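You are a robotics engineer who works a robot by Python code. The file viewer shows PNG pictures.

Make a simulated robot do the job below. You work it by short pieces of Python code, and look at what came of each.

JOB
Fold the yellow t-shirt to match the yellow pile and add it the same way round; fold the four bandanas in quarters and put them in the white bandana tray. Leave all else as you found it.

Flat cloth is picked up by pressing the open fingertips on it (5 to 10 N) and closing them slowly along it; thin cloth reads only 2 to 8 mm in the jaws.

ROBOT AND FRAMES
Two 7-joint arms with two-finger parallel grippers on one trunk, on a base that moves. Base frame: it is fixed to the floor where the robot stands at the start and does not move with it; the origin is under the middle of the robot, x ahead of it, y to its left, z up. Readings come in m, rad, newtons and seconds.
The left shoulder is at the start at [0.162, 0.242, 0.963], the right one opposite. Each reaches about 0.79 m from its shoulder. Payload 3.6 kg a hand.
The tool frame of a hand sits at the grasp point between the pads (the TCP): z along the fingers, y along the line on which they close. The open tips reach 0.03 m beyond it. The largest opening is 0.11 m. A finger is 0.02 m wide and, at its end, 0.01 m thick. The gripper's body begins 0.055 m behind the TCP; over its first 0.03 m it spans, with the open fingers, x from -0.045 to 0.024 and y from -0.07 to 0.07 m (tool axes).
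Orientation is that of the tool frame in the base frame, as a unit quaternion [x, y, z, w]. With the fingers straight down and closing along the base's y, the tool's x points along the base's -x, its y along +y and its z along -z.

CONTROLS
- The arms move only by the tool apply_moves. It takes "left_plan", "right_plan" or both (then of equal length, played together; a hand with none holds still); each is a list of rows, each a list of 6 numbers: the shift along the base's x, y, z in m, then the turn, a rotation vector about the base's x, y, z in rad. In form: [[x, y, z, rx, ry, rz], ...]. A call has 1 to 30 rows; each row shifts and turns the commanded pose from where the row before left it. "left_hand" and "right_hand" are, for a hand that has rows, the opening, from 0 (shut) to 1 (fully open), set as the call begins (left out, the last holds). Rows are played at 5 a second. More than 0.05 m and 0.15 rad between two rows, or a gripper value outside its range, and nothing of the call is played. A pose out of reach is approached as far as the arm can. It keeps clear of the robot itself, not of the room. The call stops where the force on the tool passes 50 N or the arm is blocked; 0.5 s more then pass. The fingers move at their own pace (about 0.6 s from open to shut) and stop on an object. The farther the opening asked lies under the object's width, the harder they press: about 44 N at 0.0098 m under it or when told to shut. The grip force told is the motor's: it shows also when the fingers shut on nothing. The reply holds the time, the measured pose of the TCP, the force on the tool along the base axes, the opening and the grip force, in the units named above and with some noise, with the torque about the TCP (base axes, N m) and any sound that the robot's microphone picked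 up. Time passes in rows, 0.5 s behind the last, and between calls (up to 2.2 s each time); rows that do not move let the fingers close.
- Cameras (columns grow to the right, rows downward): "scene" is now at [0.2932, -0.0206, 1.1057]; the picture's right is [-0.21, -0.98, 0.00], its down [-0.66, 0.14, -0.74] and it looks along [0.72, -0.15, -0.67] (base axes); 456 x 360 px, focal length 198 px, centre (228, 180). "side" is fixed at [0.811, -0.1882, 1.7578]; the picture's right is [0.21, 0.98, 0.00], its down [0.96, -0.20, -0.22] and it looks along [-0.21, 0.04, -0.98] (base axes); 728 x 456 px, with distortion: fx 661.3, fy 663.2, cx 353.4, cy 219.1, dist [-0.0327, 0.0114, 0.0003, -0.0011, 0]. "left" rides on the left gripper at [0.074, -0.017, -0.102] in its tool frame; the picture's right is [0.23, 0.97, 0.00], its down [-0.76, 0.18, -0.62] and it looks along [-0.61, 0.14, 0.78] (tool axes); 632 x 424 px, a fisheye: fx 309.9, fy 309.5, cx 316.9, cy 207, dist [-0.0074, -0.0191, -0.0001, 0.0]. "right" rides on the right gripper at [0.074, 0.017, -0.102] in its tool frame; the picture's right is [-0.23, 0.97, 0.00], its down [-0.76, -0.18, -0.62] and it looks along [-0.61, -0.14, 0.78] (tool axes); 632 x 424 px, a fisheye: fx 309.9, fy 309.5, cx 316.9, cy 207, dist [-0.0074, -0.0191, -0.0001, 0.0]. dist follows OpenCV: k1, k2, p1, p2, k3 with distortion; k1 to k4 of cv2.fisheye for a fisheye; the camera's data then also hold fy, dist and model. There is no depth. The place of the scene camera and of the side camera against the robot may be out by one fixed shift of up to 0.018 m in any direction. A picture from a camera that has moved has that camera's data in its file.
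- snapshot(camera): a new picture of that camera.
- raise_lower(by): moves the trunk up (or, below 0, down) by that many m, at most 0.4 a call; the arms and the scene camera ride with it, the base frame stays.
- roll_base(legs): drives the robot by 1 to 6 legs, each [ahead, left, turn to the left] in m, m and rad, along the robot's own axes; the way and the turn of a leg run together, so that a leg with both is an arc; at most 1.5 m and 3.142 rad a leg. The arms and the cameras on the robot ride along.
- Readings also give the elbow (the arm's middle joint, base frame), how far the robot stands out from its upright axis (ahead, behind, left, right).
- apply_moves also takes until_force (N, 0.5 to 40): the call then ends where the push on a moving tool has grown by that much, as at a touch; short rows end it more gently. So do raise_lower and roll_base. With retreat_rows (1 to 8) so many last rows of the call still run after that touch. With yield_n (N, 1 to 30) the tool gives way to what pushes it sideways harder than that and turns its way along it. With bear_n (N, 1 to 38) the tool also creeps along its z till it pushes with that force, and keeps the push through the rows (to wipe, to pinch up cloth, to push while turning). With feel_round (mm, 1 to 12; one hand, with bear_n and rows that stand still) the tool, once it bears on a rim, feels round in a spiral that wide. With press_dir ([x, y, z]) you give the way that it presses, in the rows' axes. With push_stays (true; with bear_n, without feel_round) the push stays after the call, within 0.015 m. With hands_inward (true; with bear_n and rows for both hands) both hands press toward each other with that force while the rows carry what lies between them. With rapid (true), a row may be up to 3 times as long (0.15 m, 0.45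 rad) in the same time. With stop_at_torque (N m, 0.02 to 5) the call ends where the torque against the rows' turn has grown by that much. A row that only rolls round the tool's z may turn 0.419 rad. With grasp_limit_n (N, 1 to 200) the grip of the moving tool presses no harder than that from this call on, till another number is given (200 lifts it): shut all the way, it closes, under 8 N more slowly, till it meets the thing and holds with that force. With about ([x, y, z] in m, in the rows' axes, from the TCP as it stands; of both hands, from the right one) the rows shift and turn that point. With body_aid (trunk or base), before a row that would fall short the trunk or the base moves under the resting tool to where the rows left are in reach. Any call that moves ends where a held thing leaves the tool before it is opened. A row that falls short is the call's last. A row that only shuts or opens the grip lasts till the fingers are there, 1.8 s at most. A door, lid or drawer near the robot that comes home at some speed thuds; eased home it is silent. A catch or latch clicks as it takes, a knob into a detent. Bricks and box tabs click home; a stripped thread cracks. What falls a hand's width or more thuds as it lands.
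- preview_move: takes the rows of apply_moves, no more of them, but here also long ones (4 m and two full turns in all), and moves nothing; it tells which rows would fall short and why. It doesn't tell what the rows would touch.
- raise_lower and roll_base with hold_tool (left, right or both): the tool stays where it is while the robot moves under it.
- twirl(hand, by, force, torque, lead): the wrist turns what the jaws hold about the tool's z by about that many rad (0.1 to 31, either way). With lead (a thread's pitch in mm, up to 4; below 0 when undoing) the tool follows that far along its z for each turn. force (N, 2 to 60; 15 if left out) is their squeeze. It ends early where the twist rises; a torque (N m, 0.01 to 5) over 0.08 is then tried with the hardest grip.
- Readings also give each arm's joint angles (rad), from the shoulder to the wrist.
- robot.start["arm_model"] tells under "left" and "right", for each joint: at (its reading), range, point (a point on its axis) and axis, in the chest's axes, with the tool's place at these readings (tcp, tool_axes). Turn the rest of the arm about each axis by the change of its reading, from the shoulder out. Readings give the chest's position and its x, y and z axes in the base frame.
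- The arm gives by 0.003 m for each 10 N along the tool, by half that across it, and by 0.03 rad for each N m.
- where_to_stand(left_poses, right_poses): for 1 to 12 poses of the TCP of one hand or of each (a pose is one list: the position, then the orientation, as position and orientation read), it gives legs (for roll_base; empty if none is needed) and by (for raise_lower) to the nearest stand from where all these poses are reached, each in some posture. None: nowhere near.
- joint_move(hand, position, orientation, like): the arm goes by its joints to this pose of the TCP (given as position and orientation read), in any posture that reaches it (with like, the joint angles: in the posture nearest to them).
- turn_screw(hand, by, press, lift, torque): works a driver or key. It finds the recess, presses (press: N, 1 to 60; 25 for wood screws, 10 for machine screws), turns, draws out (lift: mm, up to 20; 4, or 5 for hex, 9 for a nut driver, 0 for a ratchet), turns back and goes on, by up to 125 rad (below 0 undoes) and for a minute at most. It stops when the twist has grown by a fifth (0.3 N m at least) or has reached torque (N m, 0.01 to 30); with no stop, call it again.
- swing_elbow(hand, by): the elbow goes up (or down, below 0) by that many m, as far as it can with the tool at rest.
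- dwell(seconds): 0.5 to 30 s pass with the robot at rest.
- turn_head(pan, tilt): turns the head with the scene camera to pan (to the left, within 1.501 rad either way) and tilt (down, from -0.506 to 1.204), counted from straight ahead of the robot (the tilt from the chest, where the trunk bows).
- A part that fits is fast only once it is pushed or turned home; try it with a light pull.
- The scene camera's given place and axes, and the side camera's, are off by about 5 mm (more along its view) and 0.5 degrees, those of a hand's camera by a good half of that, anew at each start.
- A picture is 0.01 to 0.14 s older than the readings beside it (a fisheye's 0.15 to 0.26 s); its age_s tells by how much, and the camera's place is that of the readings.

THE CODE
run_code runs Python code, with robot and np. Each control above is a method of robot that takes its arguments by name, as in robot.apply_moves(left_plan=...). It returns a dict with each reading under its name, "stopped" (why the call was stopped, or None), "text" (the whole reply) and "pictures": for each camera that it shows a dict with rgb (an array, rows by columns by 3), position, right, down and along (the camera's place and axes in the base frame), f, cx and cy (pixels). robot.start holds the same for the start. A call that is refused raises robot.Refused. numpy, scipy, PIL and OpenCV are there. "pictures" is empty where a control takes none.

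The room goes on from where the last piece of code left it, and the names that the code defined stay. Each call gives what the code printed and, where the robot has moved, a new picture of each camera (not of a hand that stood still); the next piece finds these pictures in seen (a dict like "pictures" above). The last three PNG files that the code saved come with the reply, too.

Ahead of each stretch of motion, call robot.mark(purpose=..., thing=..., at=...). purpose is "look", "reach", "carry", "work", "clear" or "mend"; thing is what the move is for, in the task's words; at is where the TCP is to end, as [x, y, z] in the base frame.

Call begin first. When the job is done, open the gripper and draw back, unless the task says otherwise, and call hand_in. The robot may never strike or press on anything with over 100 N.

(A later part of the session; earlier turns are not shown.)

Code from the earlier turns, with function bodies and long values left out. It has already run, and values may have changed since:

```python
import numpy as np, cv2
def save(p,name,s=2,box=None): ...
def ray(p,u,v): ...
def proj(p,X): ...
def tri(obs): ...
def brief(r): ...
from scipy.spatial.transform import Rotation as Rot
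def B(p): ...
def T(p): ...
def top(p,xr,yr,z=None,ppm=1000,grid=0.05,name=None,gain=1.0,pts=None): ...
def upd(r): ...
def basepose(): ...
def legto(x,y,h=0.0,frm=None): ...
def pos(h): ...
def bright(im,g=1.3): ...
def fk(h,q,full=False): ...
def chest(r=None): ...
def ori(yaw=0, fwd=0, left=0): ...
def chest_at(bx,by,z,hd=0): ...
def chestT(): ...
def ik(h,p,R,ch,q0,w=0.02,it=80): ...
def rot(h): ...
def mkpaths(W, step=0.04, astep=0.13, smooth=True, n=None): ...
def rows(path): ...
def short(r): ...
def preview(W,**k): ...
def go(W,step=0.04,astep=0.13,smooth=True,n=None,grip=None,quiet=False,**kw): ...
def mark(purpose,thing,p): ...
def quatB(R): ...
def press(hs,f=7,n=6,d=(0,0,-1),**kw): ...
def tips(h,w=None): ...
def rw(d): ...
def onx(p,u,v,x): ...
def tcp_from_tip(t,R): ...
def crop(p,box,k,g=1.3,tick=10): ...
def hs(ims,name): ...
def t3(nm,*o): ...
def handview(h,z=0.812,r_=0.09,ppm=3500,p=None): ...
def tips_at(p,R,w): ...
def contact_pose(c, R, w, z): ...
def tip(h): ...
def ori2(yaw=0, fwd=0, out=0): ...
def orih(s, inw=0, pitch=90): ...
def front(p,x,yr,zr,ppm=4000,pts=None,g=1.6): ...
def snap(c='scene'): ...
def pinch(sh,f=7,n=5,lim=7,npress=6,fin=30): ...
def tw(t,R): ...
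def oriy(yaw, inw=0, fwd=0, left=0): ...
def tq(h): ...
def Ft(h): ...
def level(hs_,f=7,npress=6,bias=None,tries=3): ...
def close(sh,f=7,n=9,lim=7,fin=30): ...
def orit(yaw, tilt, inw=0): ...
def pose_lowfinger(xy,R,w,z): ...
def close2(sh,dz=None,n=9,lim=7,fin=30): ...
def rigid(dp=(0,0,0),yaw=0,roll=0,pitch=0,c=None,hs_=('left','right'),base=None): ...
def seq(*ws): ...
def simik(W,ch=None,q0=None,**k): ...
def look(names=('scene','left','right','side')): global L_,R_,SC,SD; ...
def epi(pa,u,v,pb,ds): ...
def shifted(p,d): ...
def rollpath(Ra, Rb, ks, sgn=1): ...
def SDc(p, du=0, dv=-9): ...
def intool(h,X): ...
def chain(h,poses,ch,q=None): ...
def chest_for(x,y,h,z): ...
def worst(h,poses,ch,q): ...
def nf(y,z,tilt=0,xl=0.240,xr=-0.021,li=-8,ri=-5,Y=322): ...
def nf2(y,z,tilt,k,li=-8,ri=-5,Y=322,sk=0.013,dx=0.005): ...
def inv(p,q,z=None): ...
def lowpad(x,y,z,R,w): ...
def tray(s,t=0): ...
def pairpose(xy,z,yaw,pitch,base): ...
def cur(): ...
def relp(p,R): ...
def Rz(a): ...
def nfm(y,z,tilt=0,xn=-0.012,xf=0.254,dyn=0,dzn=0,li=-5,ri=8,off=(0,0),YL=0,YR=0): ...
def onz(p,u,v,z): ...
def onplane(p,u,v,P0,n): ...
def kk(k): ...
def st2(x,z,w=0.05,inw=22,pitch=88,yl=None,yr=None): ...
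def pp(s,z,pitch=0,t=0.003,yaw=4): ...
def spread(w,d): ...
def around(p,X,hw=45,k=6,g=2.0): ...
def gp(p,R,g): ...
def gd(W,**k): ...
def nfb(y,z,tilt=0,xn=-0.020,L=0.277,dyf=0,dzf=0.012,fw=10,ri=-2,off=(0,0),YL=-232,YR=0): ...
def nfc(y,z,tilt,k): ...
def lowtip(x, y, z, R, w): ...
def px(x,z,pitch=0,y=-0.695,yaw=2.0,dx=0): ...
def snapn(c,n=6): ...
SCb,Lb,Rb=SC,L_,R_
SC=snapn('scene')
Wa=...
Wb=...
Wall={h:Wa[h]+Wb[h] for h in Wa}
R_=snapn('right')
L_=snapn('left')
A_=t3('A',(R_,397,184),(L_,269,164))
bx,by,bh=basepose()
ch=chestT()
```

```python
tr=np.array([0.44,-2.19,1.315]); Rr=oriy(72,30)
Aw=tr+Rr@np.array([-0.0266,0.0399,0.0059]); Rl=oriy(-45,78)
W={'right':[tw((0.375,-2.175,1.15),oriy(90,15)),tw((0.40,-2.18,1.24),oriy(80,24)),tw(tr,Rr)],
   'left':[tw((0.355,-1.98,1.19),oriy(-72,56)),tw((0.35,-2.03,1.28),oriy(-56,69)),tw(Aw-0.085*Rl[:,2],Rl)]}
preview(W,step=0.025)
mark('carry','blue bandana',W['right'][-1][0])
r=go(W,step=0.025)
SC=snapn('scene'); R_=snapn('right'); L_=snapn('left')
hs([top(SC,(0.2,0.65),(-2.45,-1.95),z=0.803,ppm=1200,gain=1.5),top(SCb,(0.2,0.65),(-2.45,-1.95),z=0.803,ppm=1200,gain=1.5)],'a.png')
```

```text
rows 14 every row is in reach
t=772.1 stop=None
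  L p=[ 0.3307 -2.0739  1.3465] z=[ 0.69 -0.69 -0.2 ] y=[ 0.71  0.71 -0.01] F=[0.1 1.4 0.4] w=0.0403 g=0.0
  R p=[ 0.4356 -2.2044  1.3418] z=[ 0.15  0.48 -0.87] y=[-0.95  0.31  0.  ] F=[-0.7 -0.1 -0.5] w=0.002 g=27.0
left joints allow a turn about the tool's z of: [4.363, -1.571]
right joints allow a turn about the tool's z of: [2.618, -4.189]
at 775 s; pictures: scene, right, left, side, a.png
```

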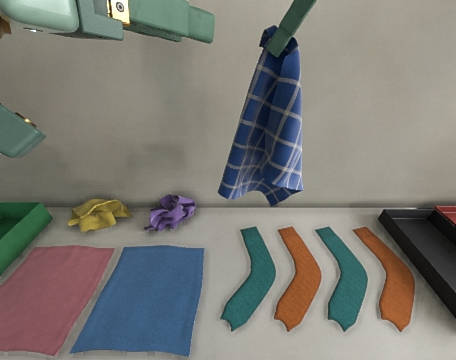

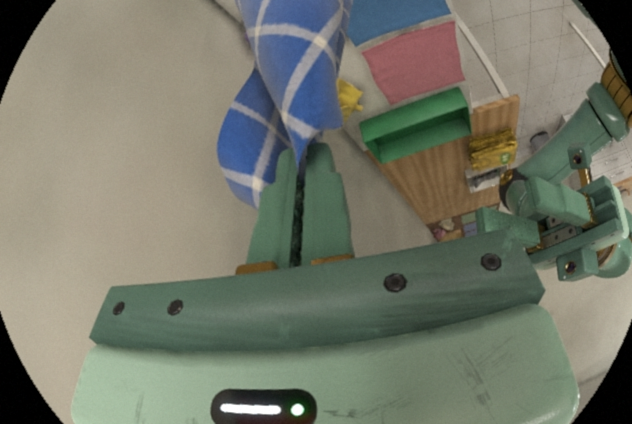

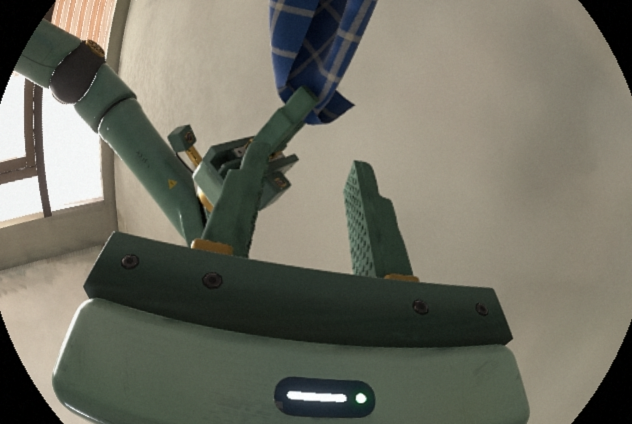

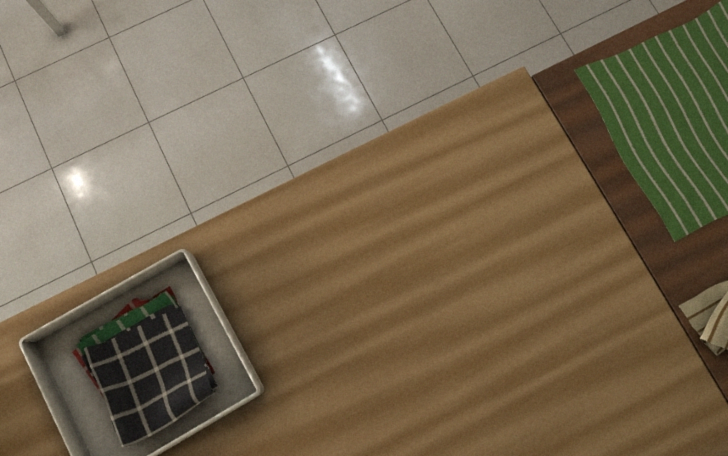

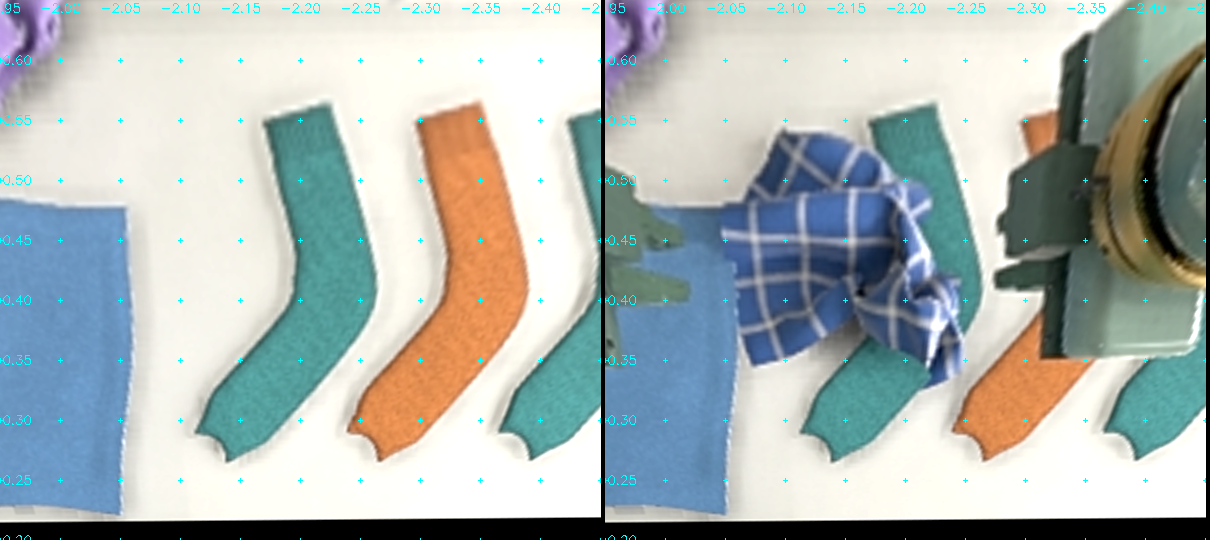

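```python
print(epi(SC,273,206,R_,np.arange(0.55,0.8,0.03)))
l1=legto(-0.31,-1.45,0.0); l2=legto(-0.332,-0.333,0.0,frm=(-0.31,-1.45,0.0))
print(l1,l2)
mark('carry','blue bandana',(0.175,-0.40,1.342))
r=upd(robot.roll_base(legs=[l1,l2])); short(r); print(basepose())
SC=snapn('scene'); R_=snapn('right'); L_=snapn('left'); SD=snapn('side')
hs([crop(R_,(200,40,380,240),4,1.6,10),crop(L_,(250,20,390,160),6,2.4,10)],'a.png')
hs([crop(SC,(200,0,330,220),4,2.0,10)],'b.png')
```

```text
[[  0.499  -2.251   0.965 218.    -67.   ]
 [  0.52   -2.257   0.944 205.    -64.   ]
 [  0.541  -2.264   0.923 194.    -62.   ]
 [  0.561  -2.27    0.903 183.    -59.   ]
 [  0.582  -2.277   0.882 174.    -57.   ]
 [  0.603  -2.283   0.862 166.    -54.   ]
 [  0.624  -2.29    0.841 158.    -52.   ]
 [  0.645  -2.296   0.82  151.    -50.   ]
 [  0.666  -2.302   0.8   145.    -48.   ]]
[-0.23744887803618456, 0.6923634928157874, -0.00830000000000003] [-0.02200000000000002, 1.117, 0.0]
t=786.4 stop=None
  L p=[ 0.0857 -0.2673  1.346 ] z=[ 0.67 -0.71 -0.21] y=[ 0.72  0.69 -0.01] F=[-0.   1.4  0.5] w=0.0403 g=0.0
  R p=[ 0.1868 -0.4011  1.3411] z=[ 0.16  0.48 -0.87] y=[-0.95  0.33  0.01] F=[-0.6 -0.3 -0.7] w=0.002 g=27.1
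[-0.3185 -0.3274 -0.0207]
at 789 s; pictures: scene, right, left, side, a.png, b.png
```

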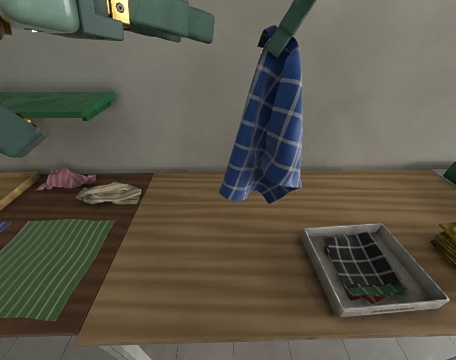

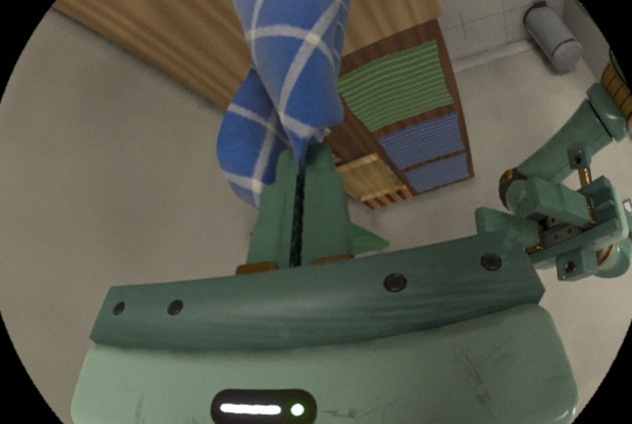

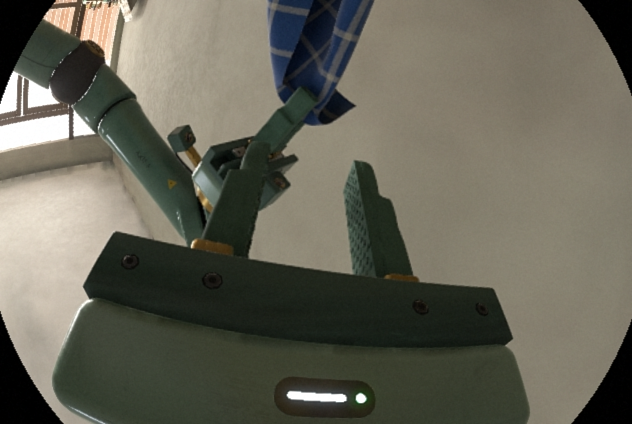

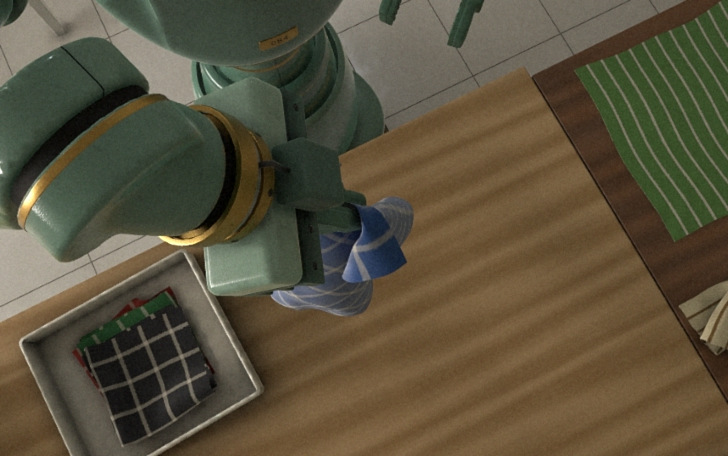

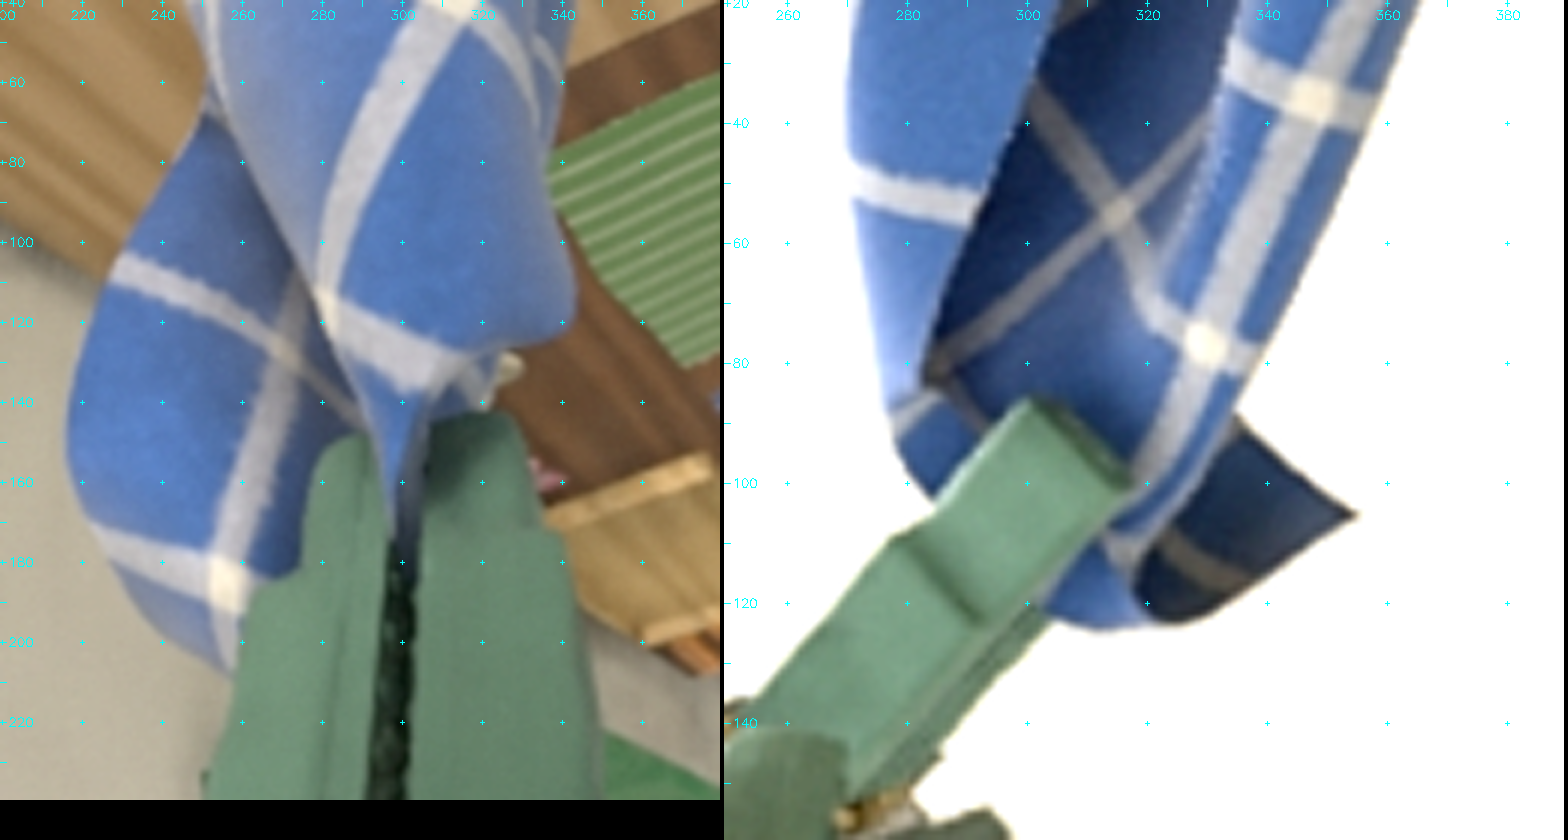

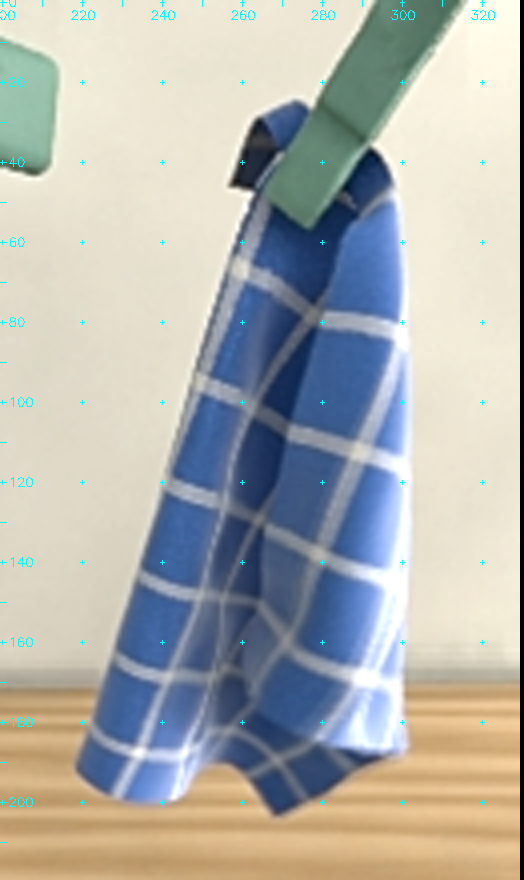

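```python
hs([crop(SD,(270,180,430,330),7,1.8,10)],'a.png')
A_=t3('A',(L_,355,105),(SC,257,46),(SD,406,264))
A2=t3('A LS',(L_,355,105),(SC,257,46))
print(A_-tip('right'), rot('right').T@(A_-tip('right')))
print(proj(SD,B(tips('right'))).round(0).tolist())
print(proj(R_,B(A_)))
```

```text
A [ 0.2538 -0.3741  1.3228] [0.0016, 0.0013, 0.0008]
A LS [ 0.2499 -0.373   1.3227] [0.001, 0.001]
[0.0623 0.0127 0.0076] [-0.0319 -0.0547  0.0093]
[[358.0, 189.0], [333.0, 196.0], [356.0, 175.0], [331.0, 182.0], [358.0, 191.0], [334.0, 198.0], [360.0, 206.0], [336.0, 212.0]]
[235.7659 215.0837]
at 789 s; pictures: a.png
```

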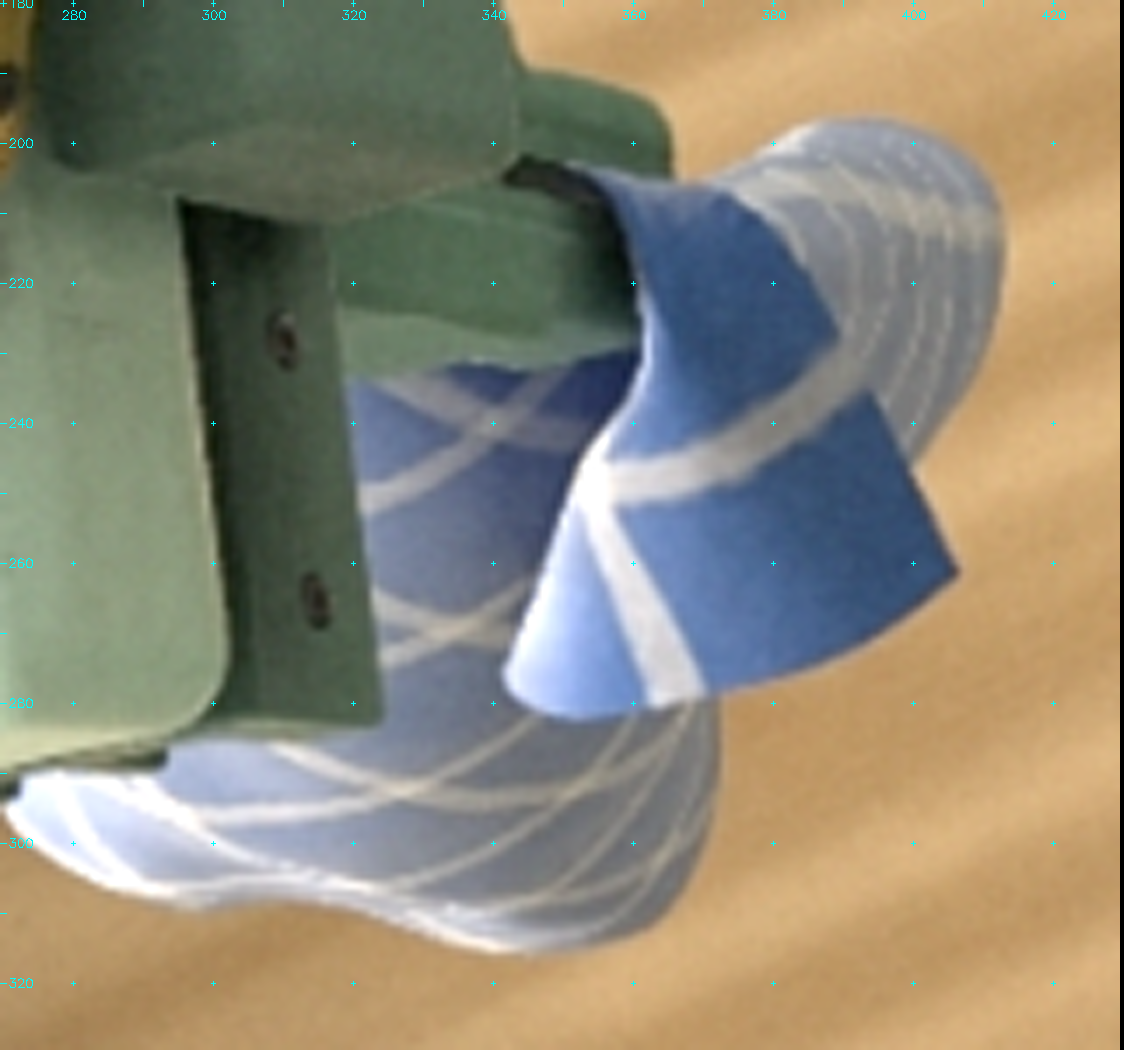

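```python
E1=t3('AB line',(SD,391,231),(L_,337,116))
t3('AB line alt',(SD,391,231),(L_,334,89))
E2=t3('AD line',(SD,366,279),(R_,222,170))
t3('AD line L',(SD,366,279),(L_,334,89))
X11=t3('x11',(SD,354,248),(R_,255,180))
print(epi(SD,366,279,L_,np.arange(0.40,0.47,0.01)))
print(epi(SD,366,279,R_,np.arange(0.40,0.47,0.01)))
print(epi(SD,391,231,L_,np.arange(0.40,0.47,0.01)))
print(epi(SD,354,248,L_,np.arange(0.40,0.47,0.01)))
print(tip('right'))
```

```text
AB line [ 0.2317 -0.3753  1.3373] [0.0012, 0.0012]
AB line alt [ 0.2248 -0.3753  1.3121] [0.0059, 0.0059]
AD line [ 0.2469 -0.3976  1.3027] [0.0036, 0.0036]
AD line L [ 0.2497 -0.4022  1.3144] [0.0011, 0.0011]
x11 [ 0.2249 -0.3958  1.3167] [0.0047, 0.0047]
[[  0.255  -0.405   1.361 326.    130.   ]
 [  0.254  -0.404   1.351 328.    122.   ]
 [  0.253  -0.403   1.341 330.    113.   ]
 [  0.252  -0.403   1.331 332.    105.   ]
 [  0.251  -0.402   1.321 335.     96.   ]
 [  0.25   -0.401   1.312 337.     87.   ]
 [  0.249  -0.4     1.302 339.     78.   ]]
[[  0.255  -0.405   1.361 195.    271.   ]
 [  0.254  -0.404   1.351 197.    252.   ]
 [  0.253  -0.403   1.341 199.    234.   ]
 [  0.252  -0.403   1.331 202.    216.   ]
 [  0.251  -0.402   1.321 204.    199.   ]
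 [  0.25   -0.401   1.312 207.    183.   ]
 [  0.249  -0.4     1.302 210.    167.   ]]
[[  0.237  -0.379   1.366 332.    143.   ]
 [  0.235  -0.377   1.357 334.    134.   ]
 [  0.234  -0.376   1.347 337.    126.   ]
 [  0.232  -0.374   1.337 339.    116.   ]
 [  0.231  -0.373   1.327 342.    107.   ]
 [  0.229  -0.371   1.317 345.     98.   ]
 [  0.228  -0.37    1.308 348.     88.   ]]
[[  0.236  -0.403   1.364 315.    133.   ]
 [  0.234  -0.402   1.354 316.    124.   ]
 [  0.233  -0.401   1.344 318.    116.   ]
 [  0.231  -0.401   1.334 320.    106.   ]
 [  0.23   -0.4     1.324 322.     97.   ]
 [  0.228  -0.399   1.315 323.     88.   ]
 [  0.226  -0.398   1.305 325.     78.   ]]
[ 0.1915 -0.3868  1.3151]
at 789 s; pictures: none, as the robot has not moved
```

```python
A0=np.array([0.248,-0.3735,1.323]); e1=np.array([-0.83,-0.04,0.55]); e2=np.array([-0.1,-0.98,-0.17])
Rr0=rot('right'); tr0=tip('right')
At=Rr0.T@(A0-tr0); e1t=Rr0.T@e1; e2t=Rr0.T@e2
def unit(v): v=np.array(v,float); return v/np.linalg.norm(v)
def clampR(e1,e2,k=0.5,sg=1):
    n=unit(np.cross(e1,e2)); z=unit(k*e1+(1-k)*e2); y=sg*n; x=np.cross(y,z); return np.c_[x,y,z]
ch=chestT()
for yr,ir in [(115,30),(125,28),(135,25)]:
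    tr=np.array([0.145,-0.40,1.295]); Rr=oriy(yr,ir)
    Aw=tr+Rr@At; a1=Rr@e1t; a2=Rr@e2t
    Rl=clampR(a1,a2)
    if Rl[2,0]>0: Rl=clampR(a1,a2,sg=-1)
    print(yr,'A',Aw.round(3),'\n',Rl.round(2))
    chain('right',[(tr,Rr)],ch)
    Rm=(Rot.from_matrix(rot('left'))*Rot.from_rotvec(0.5*(Rot.from_matrix(rot('left')).inv()*Rot.from_matrix(Rl)).as_rotvec())).as_matrix()
    chain('left',[(0.5*(tip('left')+Aw-0.06*Rl[:,2]),Rm),(Aw-0.06*Rl[:,2],Rl),(Aw+0.02*Rl[:,2],Rl)],ch)
```

```text
115 A [ 0.176 -0.351  1.303] 
 [[ 0.85  0.53  0.03]
 [-0.12  0.24 -0.96]
 [-0.51  0.82  0.26]]
   right [ 0.14 -0.4   1.3 ] [ 1.87  0.32 -0.81  1.33  2.84 -2.46  0.23] 0.054 [ 0.04 -0.67  1.27]
   left [ 0.14 -0.29  1.31] [ 1.27  0.8  -0.63  2.29  1.37 -0.69  0.16] 0.0001 [-0.02  0.12  1.11]
   left [ 0.17 -0.29  1.29] [ 1.05  0.49 -0.42  1.83  2.41 -0.99 -1.46] 0.0001 [-0.    0.05  1.03]
   left [ 0.18 -0.37  1.31] [ 1.18  0.34 -0.57  1.78  2.21 -0.84 -1.4 ] 0.0 [ 0.03 -0.    1.05]
125 A [ 0.167 -0.346  1.302] 
 [[ 0.87  0.46  0.19]
 [ 0.02  0.35 -0.94]
 [-0.5   0.82  0.3 ]]
   right [ 0.14 -0.4   1.3 ] [ 1.93  0.34 -0.94  1.28  2.84 -2.38 -0.04] 0.0763 [ 0.03 -0.67  1.28]
   left [ 0.13 -0.29  1.31] [ 1.28  0.81 -0.63  2.38  1.17 -0.8   0.41] 0.0 [-0.02  0.12  1.11]
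   left [ 0.16 -0.29  1.28] [ 1.89  1.   -1.66  2.07  0.81  0.47 -0.35] 0.0 [-0.05  0.16  1.22]
   left [ 0.17 -0.37  1.31] [ 1.81  0.75 -1.49  1.96  1.03  0.27 -0.48] 0.0001 [0.01 0.1  1.21]
135 A [ 0.157 -0.343  1.3  ] 
 [[ 0.87  0.36  0.34]
 [ 0.15  0.45 -0.88]
 [-0.47  0.81  0.34]]
   right [ 0.14 -0.4   1.3 ] [ 2.    0.34 -1.07  1.23  2.84 -2.33 -0.29] 0.0953 [ 0.04 -0.64  1.27]
   left [ 0.12 -0.29  1.31] [ 1.31  0.8  -0.67  2.47  1.01 -0.95  0.63] 0.0001 [-0.02  0.12  1.12]
   left [ 0.14 -0.29  1.28] [ 1.2   0.93 -0.89  2.28  0.66 -0.06 -0.2 ] 0.0003 [-0.05  0.15  1.1 ]
   left [ 0.16 -0.36  1.31] [ 1.32  0.64 -0.94  2.12  0.67 -0.24 -0.18] 0.0001 [0.01 0.08 1.1 ]
at 789 s; pictures: none, as the robot has not moved
```

```python
def slerp(Ra,Rb,k): return (Rot.from_matrix(Ra)*Rot.from_rotvec(k*(Rot.from_matrix(Ra).inv()*Rot.from_matrix(Rb)).as_rotvec())).as_matrix()
for yr,ir,tr in [(100,30,(0.14,-0.39,1.26)),(100,30,(0.12,-0.36,1.28)),(110,30,(0.12,-0.36,1.26)),(92,30,(0.15,-0.39,1.30))]:
    tr=np.array(tr); Rr=oriy(yr,ir)
    Aw=tr+Rr@At; a1=Rr@e1t; a2=Rr@e2t
    Rl=clampR(a1,a2,0.42)
    if Rl[2,0]>0: Rl=clampR(a1,a2,0.42,sg=-1)
    print(yr,'A',Aw.round(3),Rl[:,2].round(2))
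    G=Aw+0.013*a1+0.016*a2
    W={'right':[tw(tr,Rr),tw(tr+[0,0,1e-4],Rr)],'left':[tw(G-0.07*Rl[:,2],Rl),tw(G,Rl)]}
    preview(W,smooth=False); simik(W,smooth=False)
```

```text
100 A [ 0.183 -0.351  1.268] [-0.1  -0.98  0.18]
rows 13 every row is in reach
right worst 0.0044 min [ 1.94  0.4  -1.24  1.23  2.71 -2.27  0.25] max [ 2.21  0.46 -0.99  1.44  2.84 -2.05  0.5 ] low elbow [ 0.03 -0.68  1.26]
left worst 0.0002 min [ 1.07  0.27 -0.77  1.65  1.39 -1.46 -1.41] max [ 1.8   0.76 -0.41  2.36  2.52 -0.68  1.35] low elbow [0.   0.04 1.03]
100 A [ 0.163 -0.321  1.288] [-0.1  -0.98  0.18]
rows 13 every row is in reach
right worst 0.0037 min [ 1.98  0.36 -1.24  1.23  2.71 -2.26  0.3 ] max [ 2.21  0.41 -0.97  1.44  2.84 -2.05  0.5 ] low elbow [ 0.04 -0.66  1.28]
left worst 0.0002 min [ 1.06  0.34 -0.77  1.74  1.44 -1.46 -1.32] max [ 1.8   0.79 -0.34  2.36  2.55 -0.72  1.35] low elbow [0.   0.04 1.04]
110 A [ 0.155 -0.314  1.268] [ 0.07 -0.98  0.18]
rows 12 right hand would fall short: row 9, 10 (row 9: joint 5 at its end (1 is at the shoulder); short by 0.009 m and 0.07 rad; another posture of the arm reaches the last pose; with body_aid the robot looks for a place from which the rows are in reach)
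right worst 0.0172 min [ 1.93  0.35 -1.24  1.23  2.71 -2.3   0.17] max [ 2.21  0.41 -0.97  1.44  2.84 -2.05  0.5 ] low elbow [ 0.05 -0.65  1.25]
left worst 0.0003 min [ 0.95  0.49 -0.77  1.95  1.38 -1.46 -1.33] max [ 1.8   0.86 -0.36  2.39  2.36 -0.6   1.35] low elbow [-0.03  0.08  1.02]
92 A [ 0.198 -0.357  1.308] [-0.23 -0.95  0.18]
rows 13 every row is in reach
right worst 0.0062 min [ 2.01  0.38 -1.24  1.23  2.71 -2.33  0.35] max [ 2.21  0.43 -0.97  1.34  2.83 -2.05  0.5 ] low elbow [ 0.03 -0.67  1.29]
left worst 0.0003 min [ 1.18  0.15 -0.77  1.36  1.45 -1.51 -1.37] max [ 1.8   0.75 -0.39  2.35  2.66 -0.78  1.35] low elbow [0.03 0.02 1.06]
at 789 s; pictures: scene, side
```

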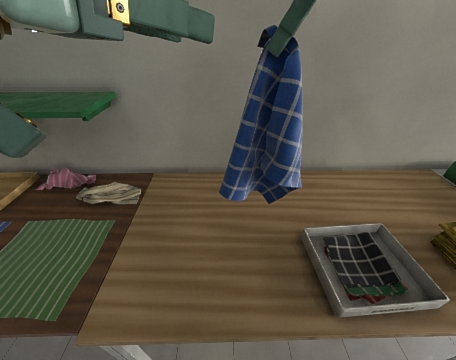

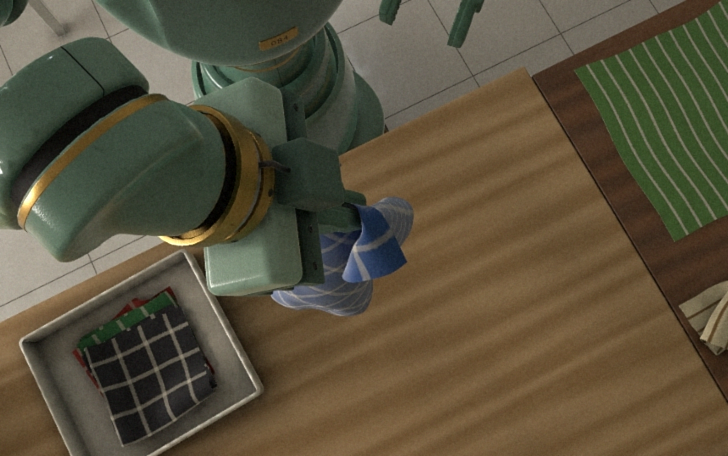

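```python
tr=np.array((0.135,-0.38,1.27)); Rr=oriy(97,30)
Aw=tr+Rr@At; a1=Rr@e1t; a2=Rr@e2t
Rl=clampR(a1,a2,0.42)
if Rl[2,0]>0: Rl=clampR(a1,a2,0.42,sg=-1)
G=Aw+0.013*a1+0.016*a2
W={'right':[tw(tr,Rr)],'left':[tw(G-0.06*Rl[:,2],Rl)]}
preview(W,astep=0.11)
mark('reach','blue bandana corner',W['left'][-1][0])
r=go(W,astep=0.11,grip={'left':0.028})
SC=snapn('scene'); R_=snapn('right'); L_=snapn('left'); SD=snapn('side')
hs([around(R_,Aw,80,4,1.6),around(L_,Aw,80,4,2.2)],'a.png')
hs([around(SC,Aw,45,7,2.0),around(SD,Aw,70,5,1.8)],'b.png')
print(Aw,[proj(p,B(Aw)).round(0) for p in (L_,R_,SC,SD)])
```

```text
rows 13 every row is in reach
t=791.8 stop=None
  L p=[ 0.1887 -0.276   1.2665] z=[-0.15 -0.97  0.18] y=[0.57 0.06 0.82] F=[-0.6  1.4  1.2] w=0.0281 g=0.1
  R p=[ 0.1371 -0.3943  1.2953] z=[-0.06  0.5  -0.86] y=[-0.99 -0.13 -0.  ] F=[-0.4  0.2 -0.6] w=0.002 g=26.8
left joints allow a turn about the tool's z of: [2.443, -4.712]
right joints allow a turn about the tool's z of: [2.793, -3.491]
[ 0.1798 -0.3432  1.2781] [array([307., 127.]), array([245., 213.]), array([240.,  86.]), array([391., 167.])]
at 794 s; pictures: scene, right, left, side, a.png, b.png
```

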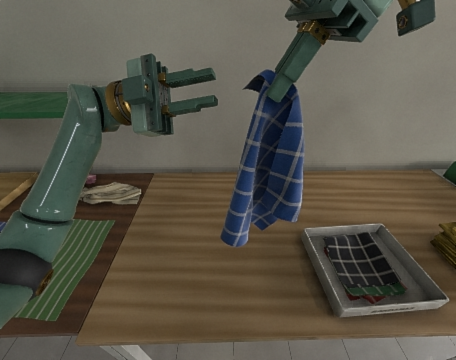

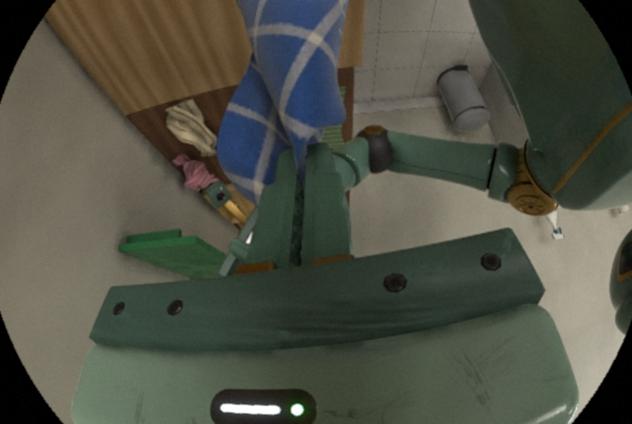

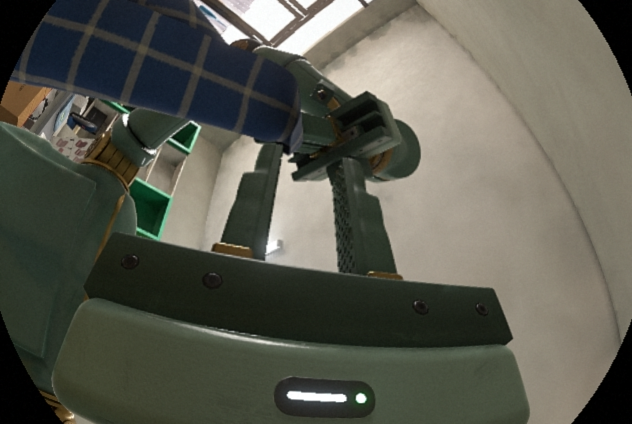

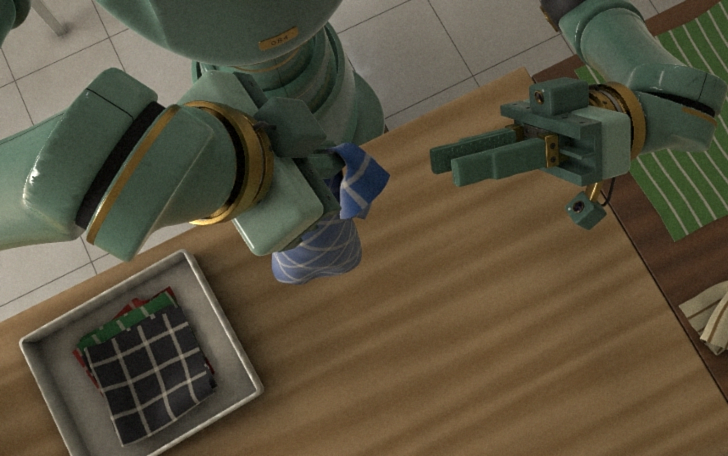

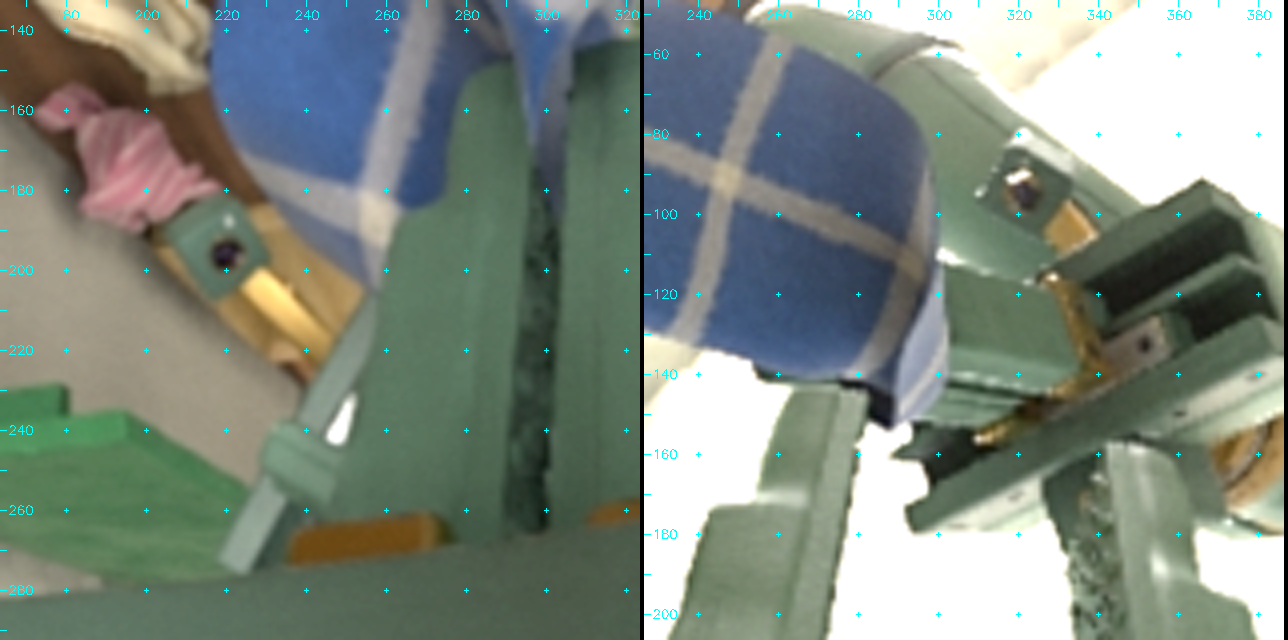

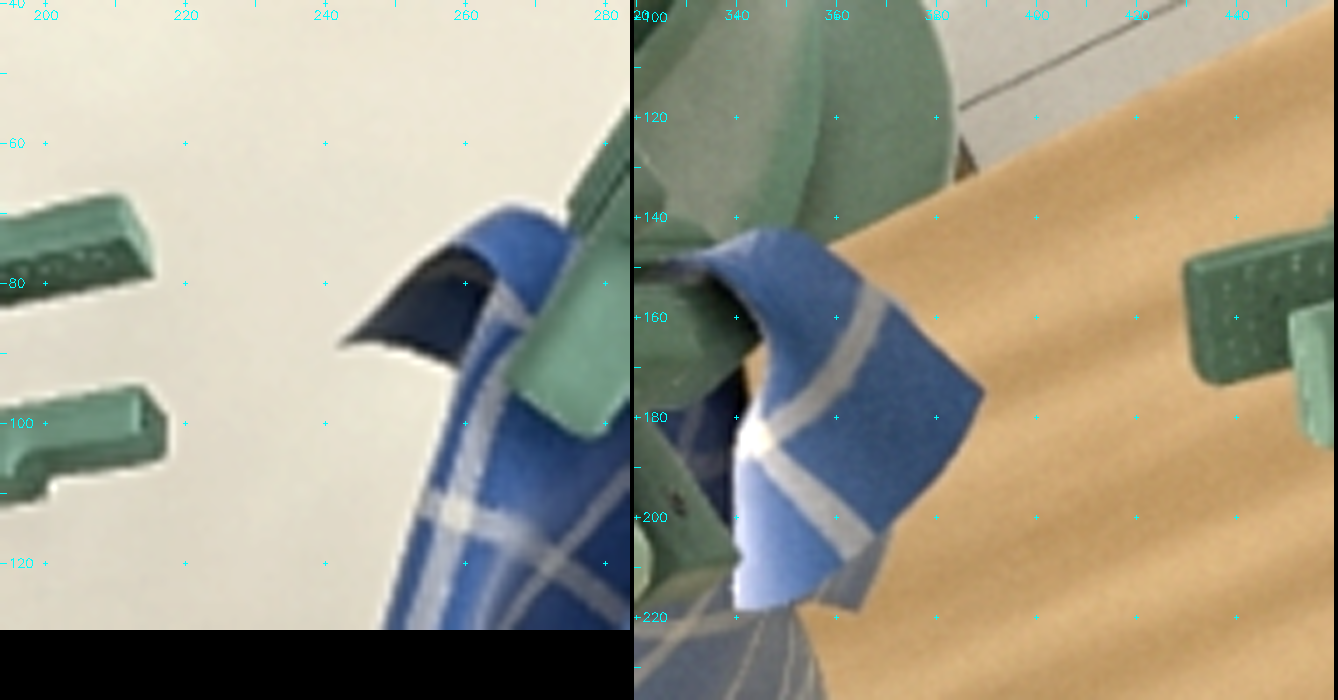

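```python
tl=tips('left')
print(tl.round(3))
print('SD',proj(SD,B(tl)).round(0).tolist()); print('SC',proj(SC,B(tl)).round(0).tolist()); print('L',proj(L_,B(tl)).round(0).tolist())
A_=t3('A',(SC,241.5,89),(SD,389.5,175)); print(proj(L_,B(A_)))
print(epi(SC,241.5,89,L_,np.arange(0.33,0.39,0.005)))
hs([crop(L_,(250,90,350,180),10,2.8,10)],'a.png')
```

```text
[[ 0.184 -0.302  1.289]
 [ 0.2   -0.307  1.278]
 [ 0.19  -0.301  1.297]
 [ 0.206 -0.306  1.286]
 [ 0.168 -0.304  1.266]
 [ 0.184 -0.308  1.255]
 [ 0.162 -0.304  1.258]
 [ 0.178 -0.309  1.247]]
SD [[443.0, 144.0], [446.0, 169.0], [449.0, 146.0], [452.0, 172.0], [427.0, 137.0], [430.0, 161.0], [422.0, 135.0], [425.0, 159.0]]
SC [[211.0, 77.0], [215.0, 83.0], [211.0, 70.0], [215.0, 76.0], [213.0, 97.0], [217.0, 102.0], [213.0, 104.0], [217.0, 108.0]]
L [[327.0, 185.0], [337.0, 151.0], [346.0, 188.0], [357.0, 156.0], [273.0, 174.0], [279.0, 139.0], [253.0, 171.0], [258.0, 135.0]]
A [ 0.1836 -0.3459  1.273 ] [0.0, 0.0]
[305.8472 115.9841]
[[  0.191  -0.346   1.271 313.    107.   ]
 [  0.196  -0.347   1.27  318.    101.   ]
 [  0.2    -0.347   1.269 323.     95.   ]
 [  0.205  -0.348   1.268 328.     88.   ]
 [  0.21   -0.348   1.267 334.     82.   ]
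 [  0.215  -0.348   1.266 339.     75.   ]
 [  0.22   -0.349   1.265 345.     68.   ]
 [  0.225  -0.349   1.264 351.     62.   ]
 [  0.23   -0.35    1.263 357.     55.   ]
 [  0.234  -0.35    1.262 363.     48.   ]
 [  0.239  -0.35    1.261 369.     41.   ]
 [  0.244  -0.351   1.259 375.     34.   ]]
at 794 s; pictures: a.png
```

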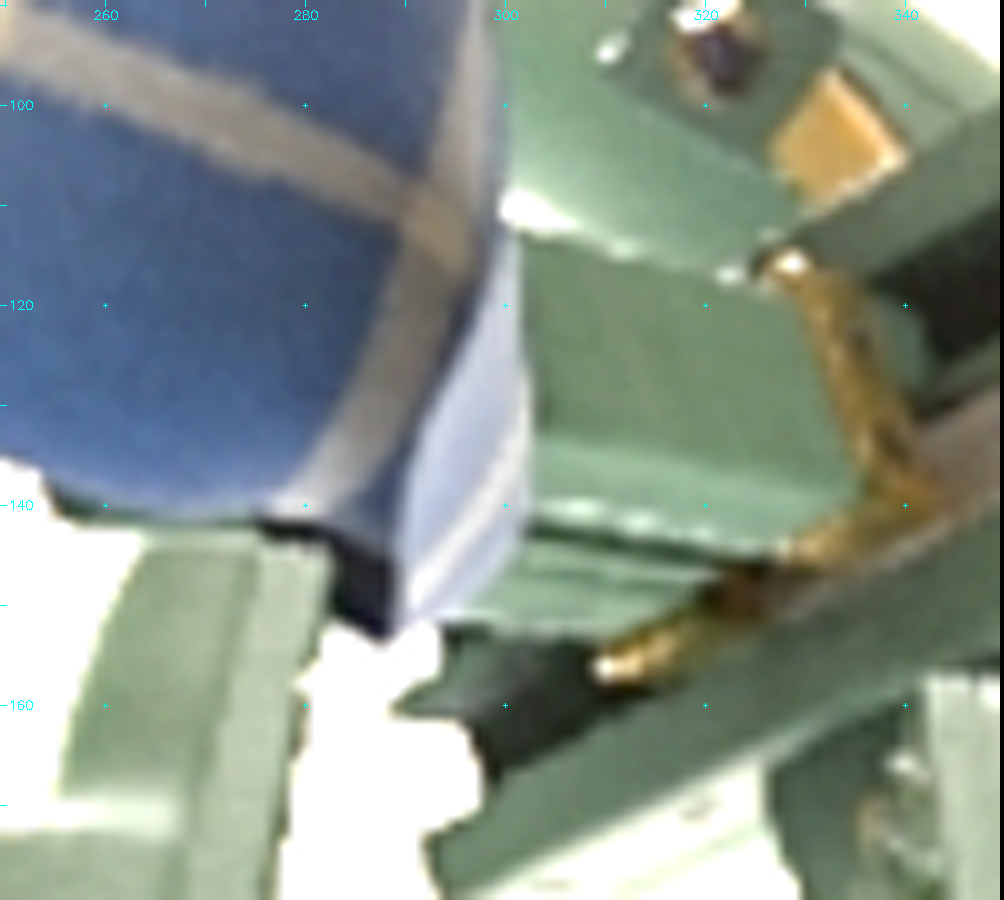

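```python
sd=lambda u,v:(SD,u-2.5,v-11.5); sc=lambda u,v:(SC,u,v+2.8)
A_=t3('A',sc(241.5,89),sd(389.5,175)); print(proj(L_,B(A_)))
E1=t3('E1',sd(368,155),(L_,289,150)); print(proj(SC,B(E1)))
E1b=t3('E1b',sd(368,155),sc(256,76)); print(proj(L_,B(E1b)))
X11=t3('x11',sd(344,184),(L_,302,130)); X11b=t3('x11b',sd(344,184),(L_,293,113))
E2=t3('E2',sd(366,206),(L_,297,92))
Rl=rot('left'); tl=tip('left')
for n_,P in (('A',A_),('E1',E1),('E1b',E1b),('x11',X11),('x11b',X11b),('E2',E2)): print(n_,(Rl.T@(P-tl)).round(4))
print('right tips',((tips('right')-tl)@Rl).round(3))
for d in np.arange(0.47,0.51,0.01):
    o,dd=ray(*sd(366,206)); P=T(o+dd*d); print(P.round(3),proj(L_,B(P)).round(0),proj(SC,B(P)).round(0),proj(R_,B(P)).round(0))
```

```text
A [ 0.1742 -0.3442  1.2715] [0.0011, 0.0011]
[292.5527 124.9049]
E1 [ 0.1555 -0.3517  1.2871] [0.0021, 0.0021]
[247.7526  82.5516]
E1b [ 0.1579 -0.3583  1.2918] [0.0043, 0.0043]
[297.8446 142.5333]
x11 [ 0.1648 -0.3758  1.2916] [0.0065, 0.0065]
x11b [ 0.1653 -0.3772  1.2797] [0.0021, 0.0021]
E2 [ 0.1841 -0.3682  1.2654] [0.0026, 0.0026]
A [ 0.0013 -0.0086  0.0394]
E1 [-0.0205 -0.007   0.0524]
E1b [-0.0196 -0.0021  0.0593]
x11 [-0.0099  0.0005  0.0752]
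x11b [-0.0027 -0.0091  0.0743]
E2 [ 0.0183 -0.0094  0.0601]
right tips [[-0.027 -0.031  0.072]
 [-0.016 -0.039  0.087]
 [-0.035 -0.037  0.075]
 [-0.024 -0.045  0.089]
 [-0.026 -0.03   0.072]
 [-0.014 -0.038  0.086]
 [-0.018 -0.024  0.069]
 [-0.007 -0.033  0.083]]
[ 0.195 -0.375  1.303] [349. 109.] [262.  64.] [200. 242.]
[ 0.193 -0.373  1.293] [337. 103.] [260.  72.] [205. 224.]
[ 0.191 -0.372  1.284] [326.  97.] [259.  80.] [210. 207.]
[ 0.188 -0.371  1.274] [313.  91.] [258.  87.] [215. 190.]
[ 0.186 -0.369  1.264] [300.  85.] [257.  95.] [220. 175.]
at 794 s; pictures: none, as the robot has not moved
```

```python
W={'left':[tw(tl+Rl@np.array([0,-0.0065,0.028]),Rl),tw(tl+Rl@np.array([0,-0.0065,0.061]),Rl)]}
preview(W,step=0.012)
mark('reach','blue bandana corner',W['left'][-1][0])
r=go(W,step=0.012,grip={'left':0.023})
SC=snapn('scene'); R_=snapn('right'); L_=snapn('left'); SD=snapn('side')
hs([around(L_,A_,80,4,2.2),around(SC,A_,40,7,2.0),around(SD,A_,60,5,1.8)],'a.png')
```

```text
rows 6 every row is in reach
t=795.3 stop=None
  L p=[ 0.1758 -0.3364  1.2724] z=[-0.15 -0.97  0.18] y=[0.57 0.06 0.82] F=[-0.6  1.3  1.4] w=0.0232 g=0.0
  R p=[ 0.1377 -0.394   1.2958] z=[-0.06  0.5  -0.87] y=[-0.99 -0.13  0.  ] F=[-0.4  0.  -0.4] w=0.002 g=27.0
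left joints allow a turn about the tool's z of: [2.094, -4.712]
at 795 s; pictures: scene, left, side, a.png
```

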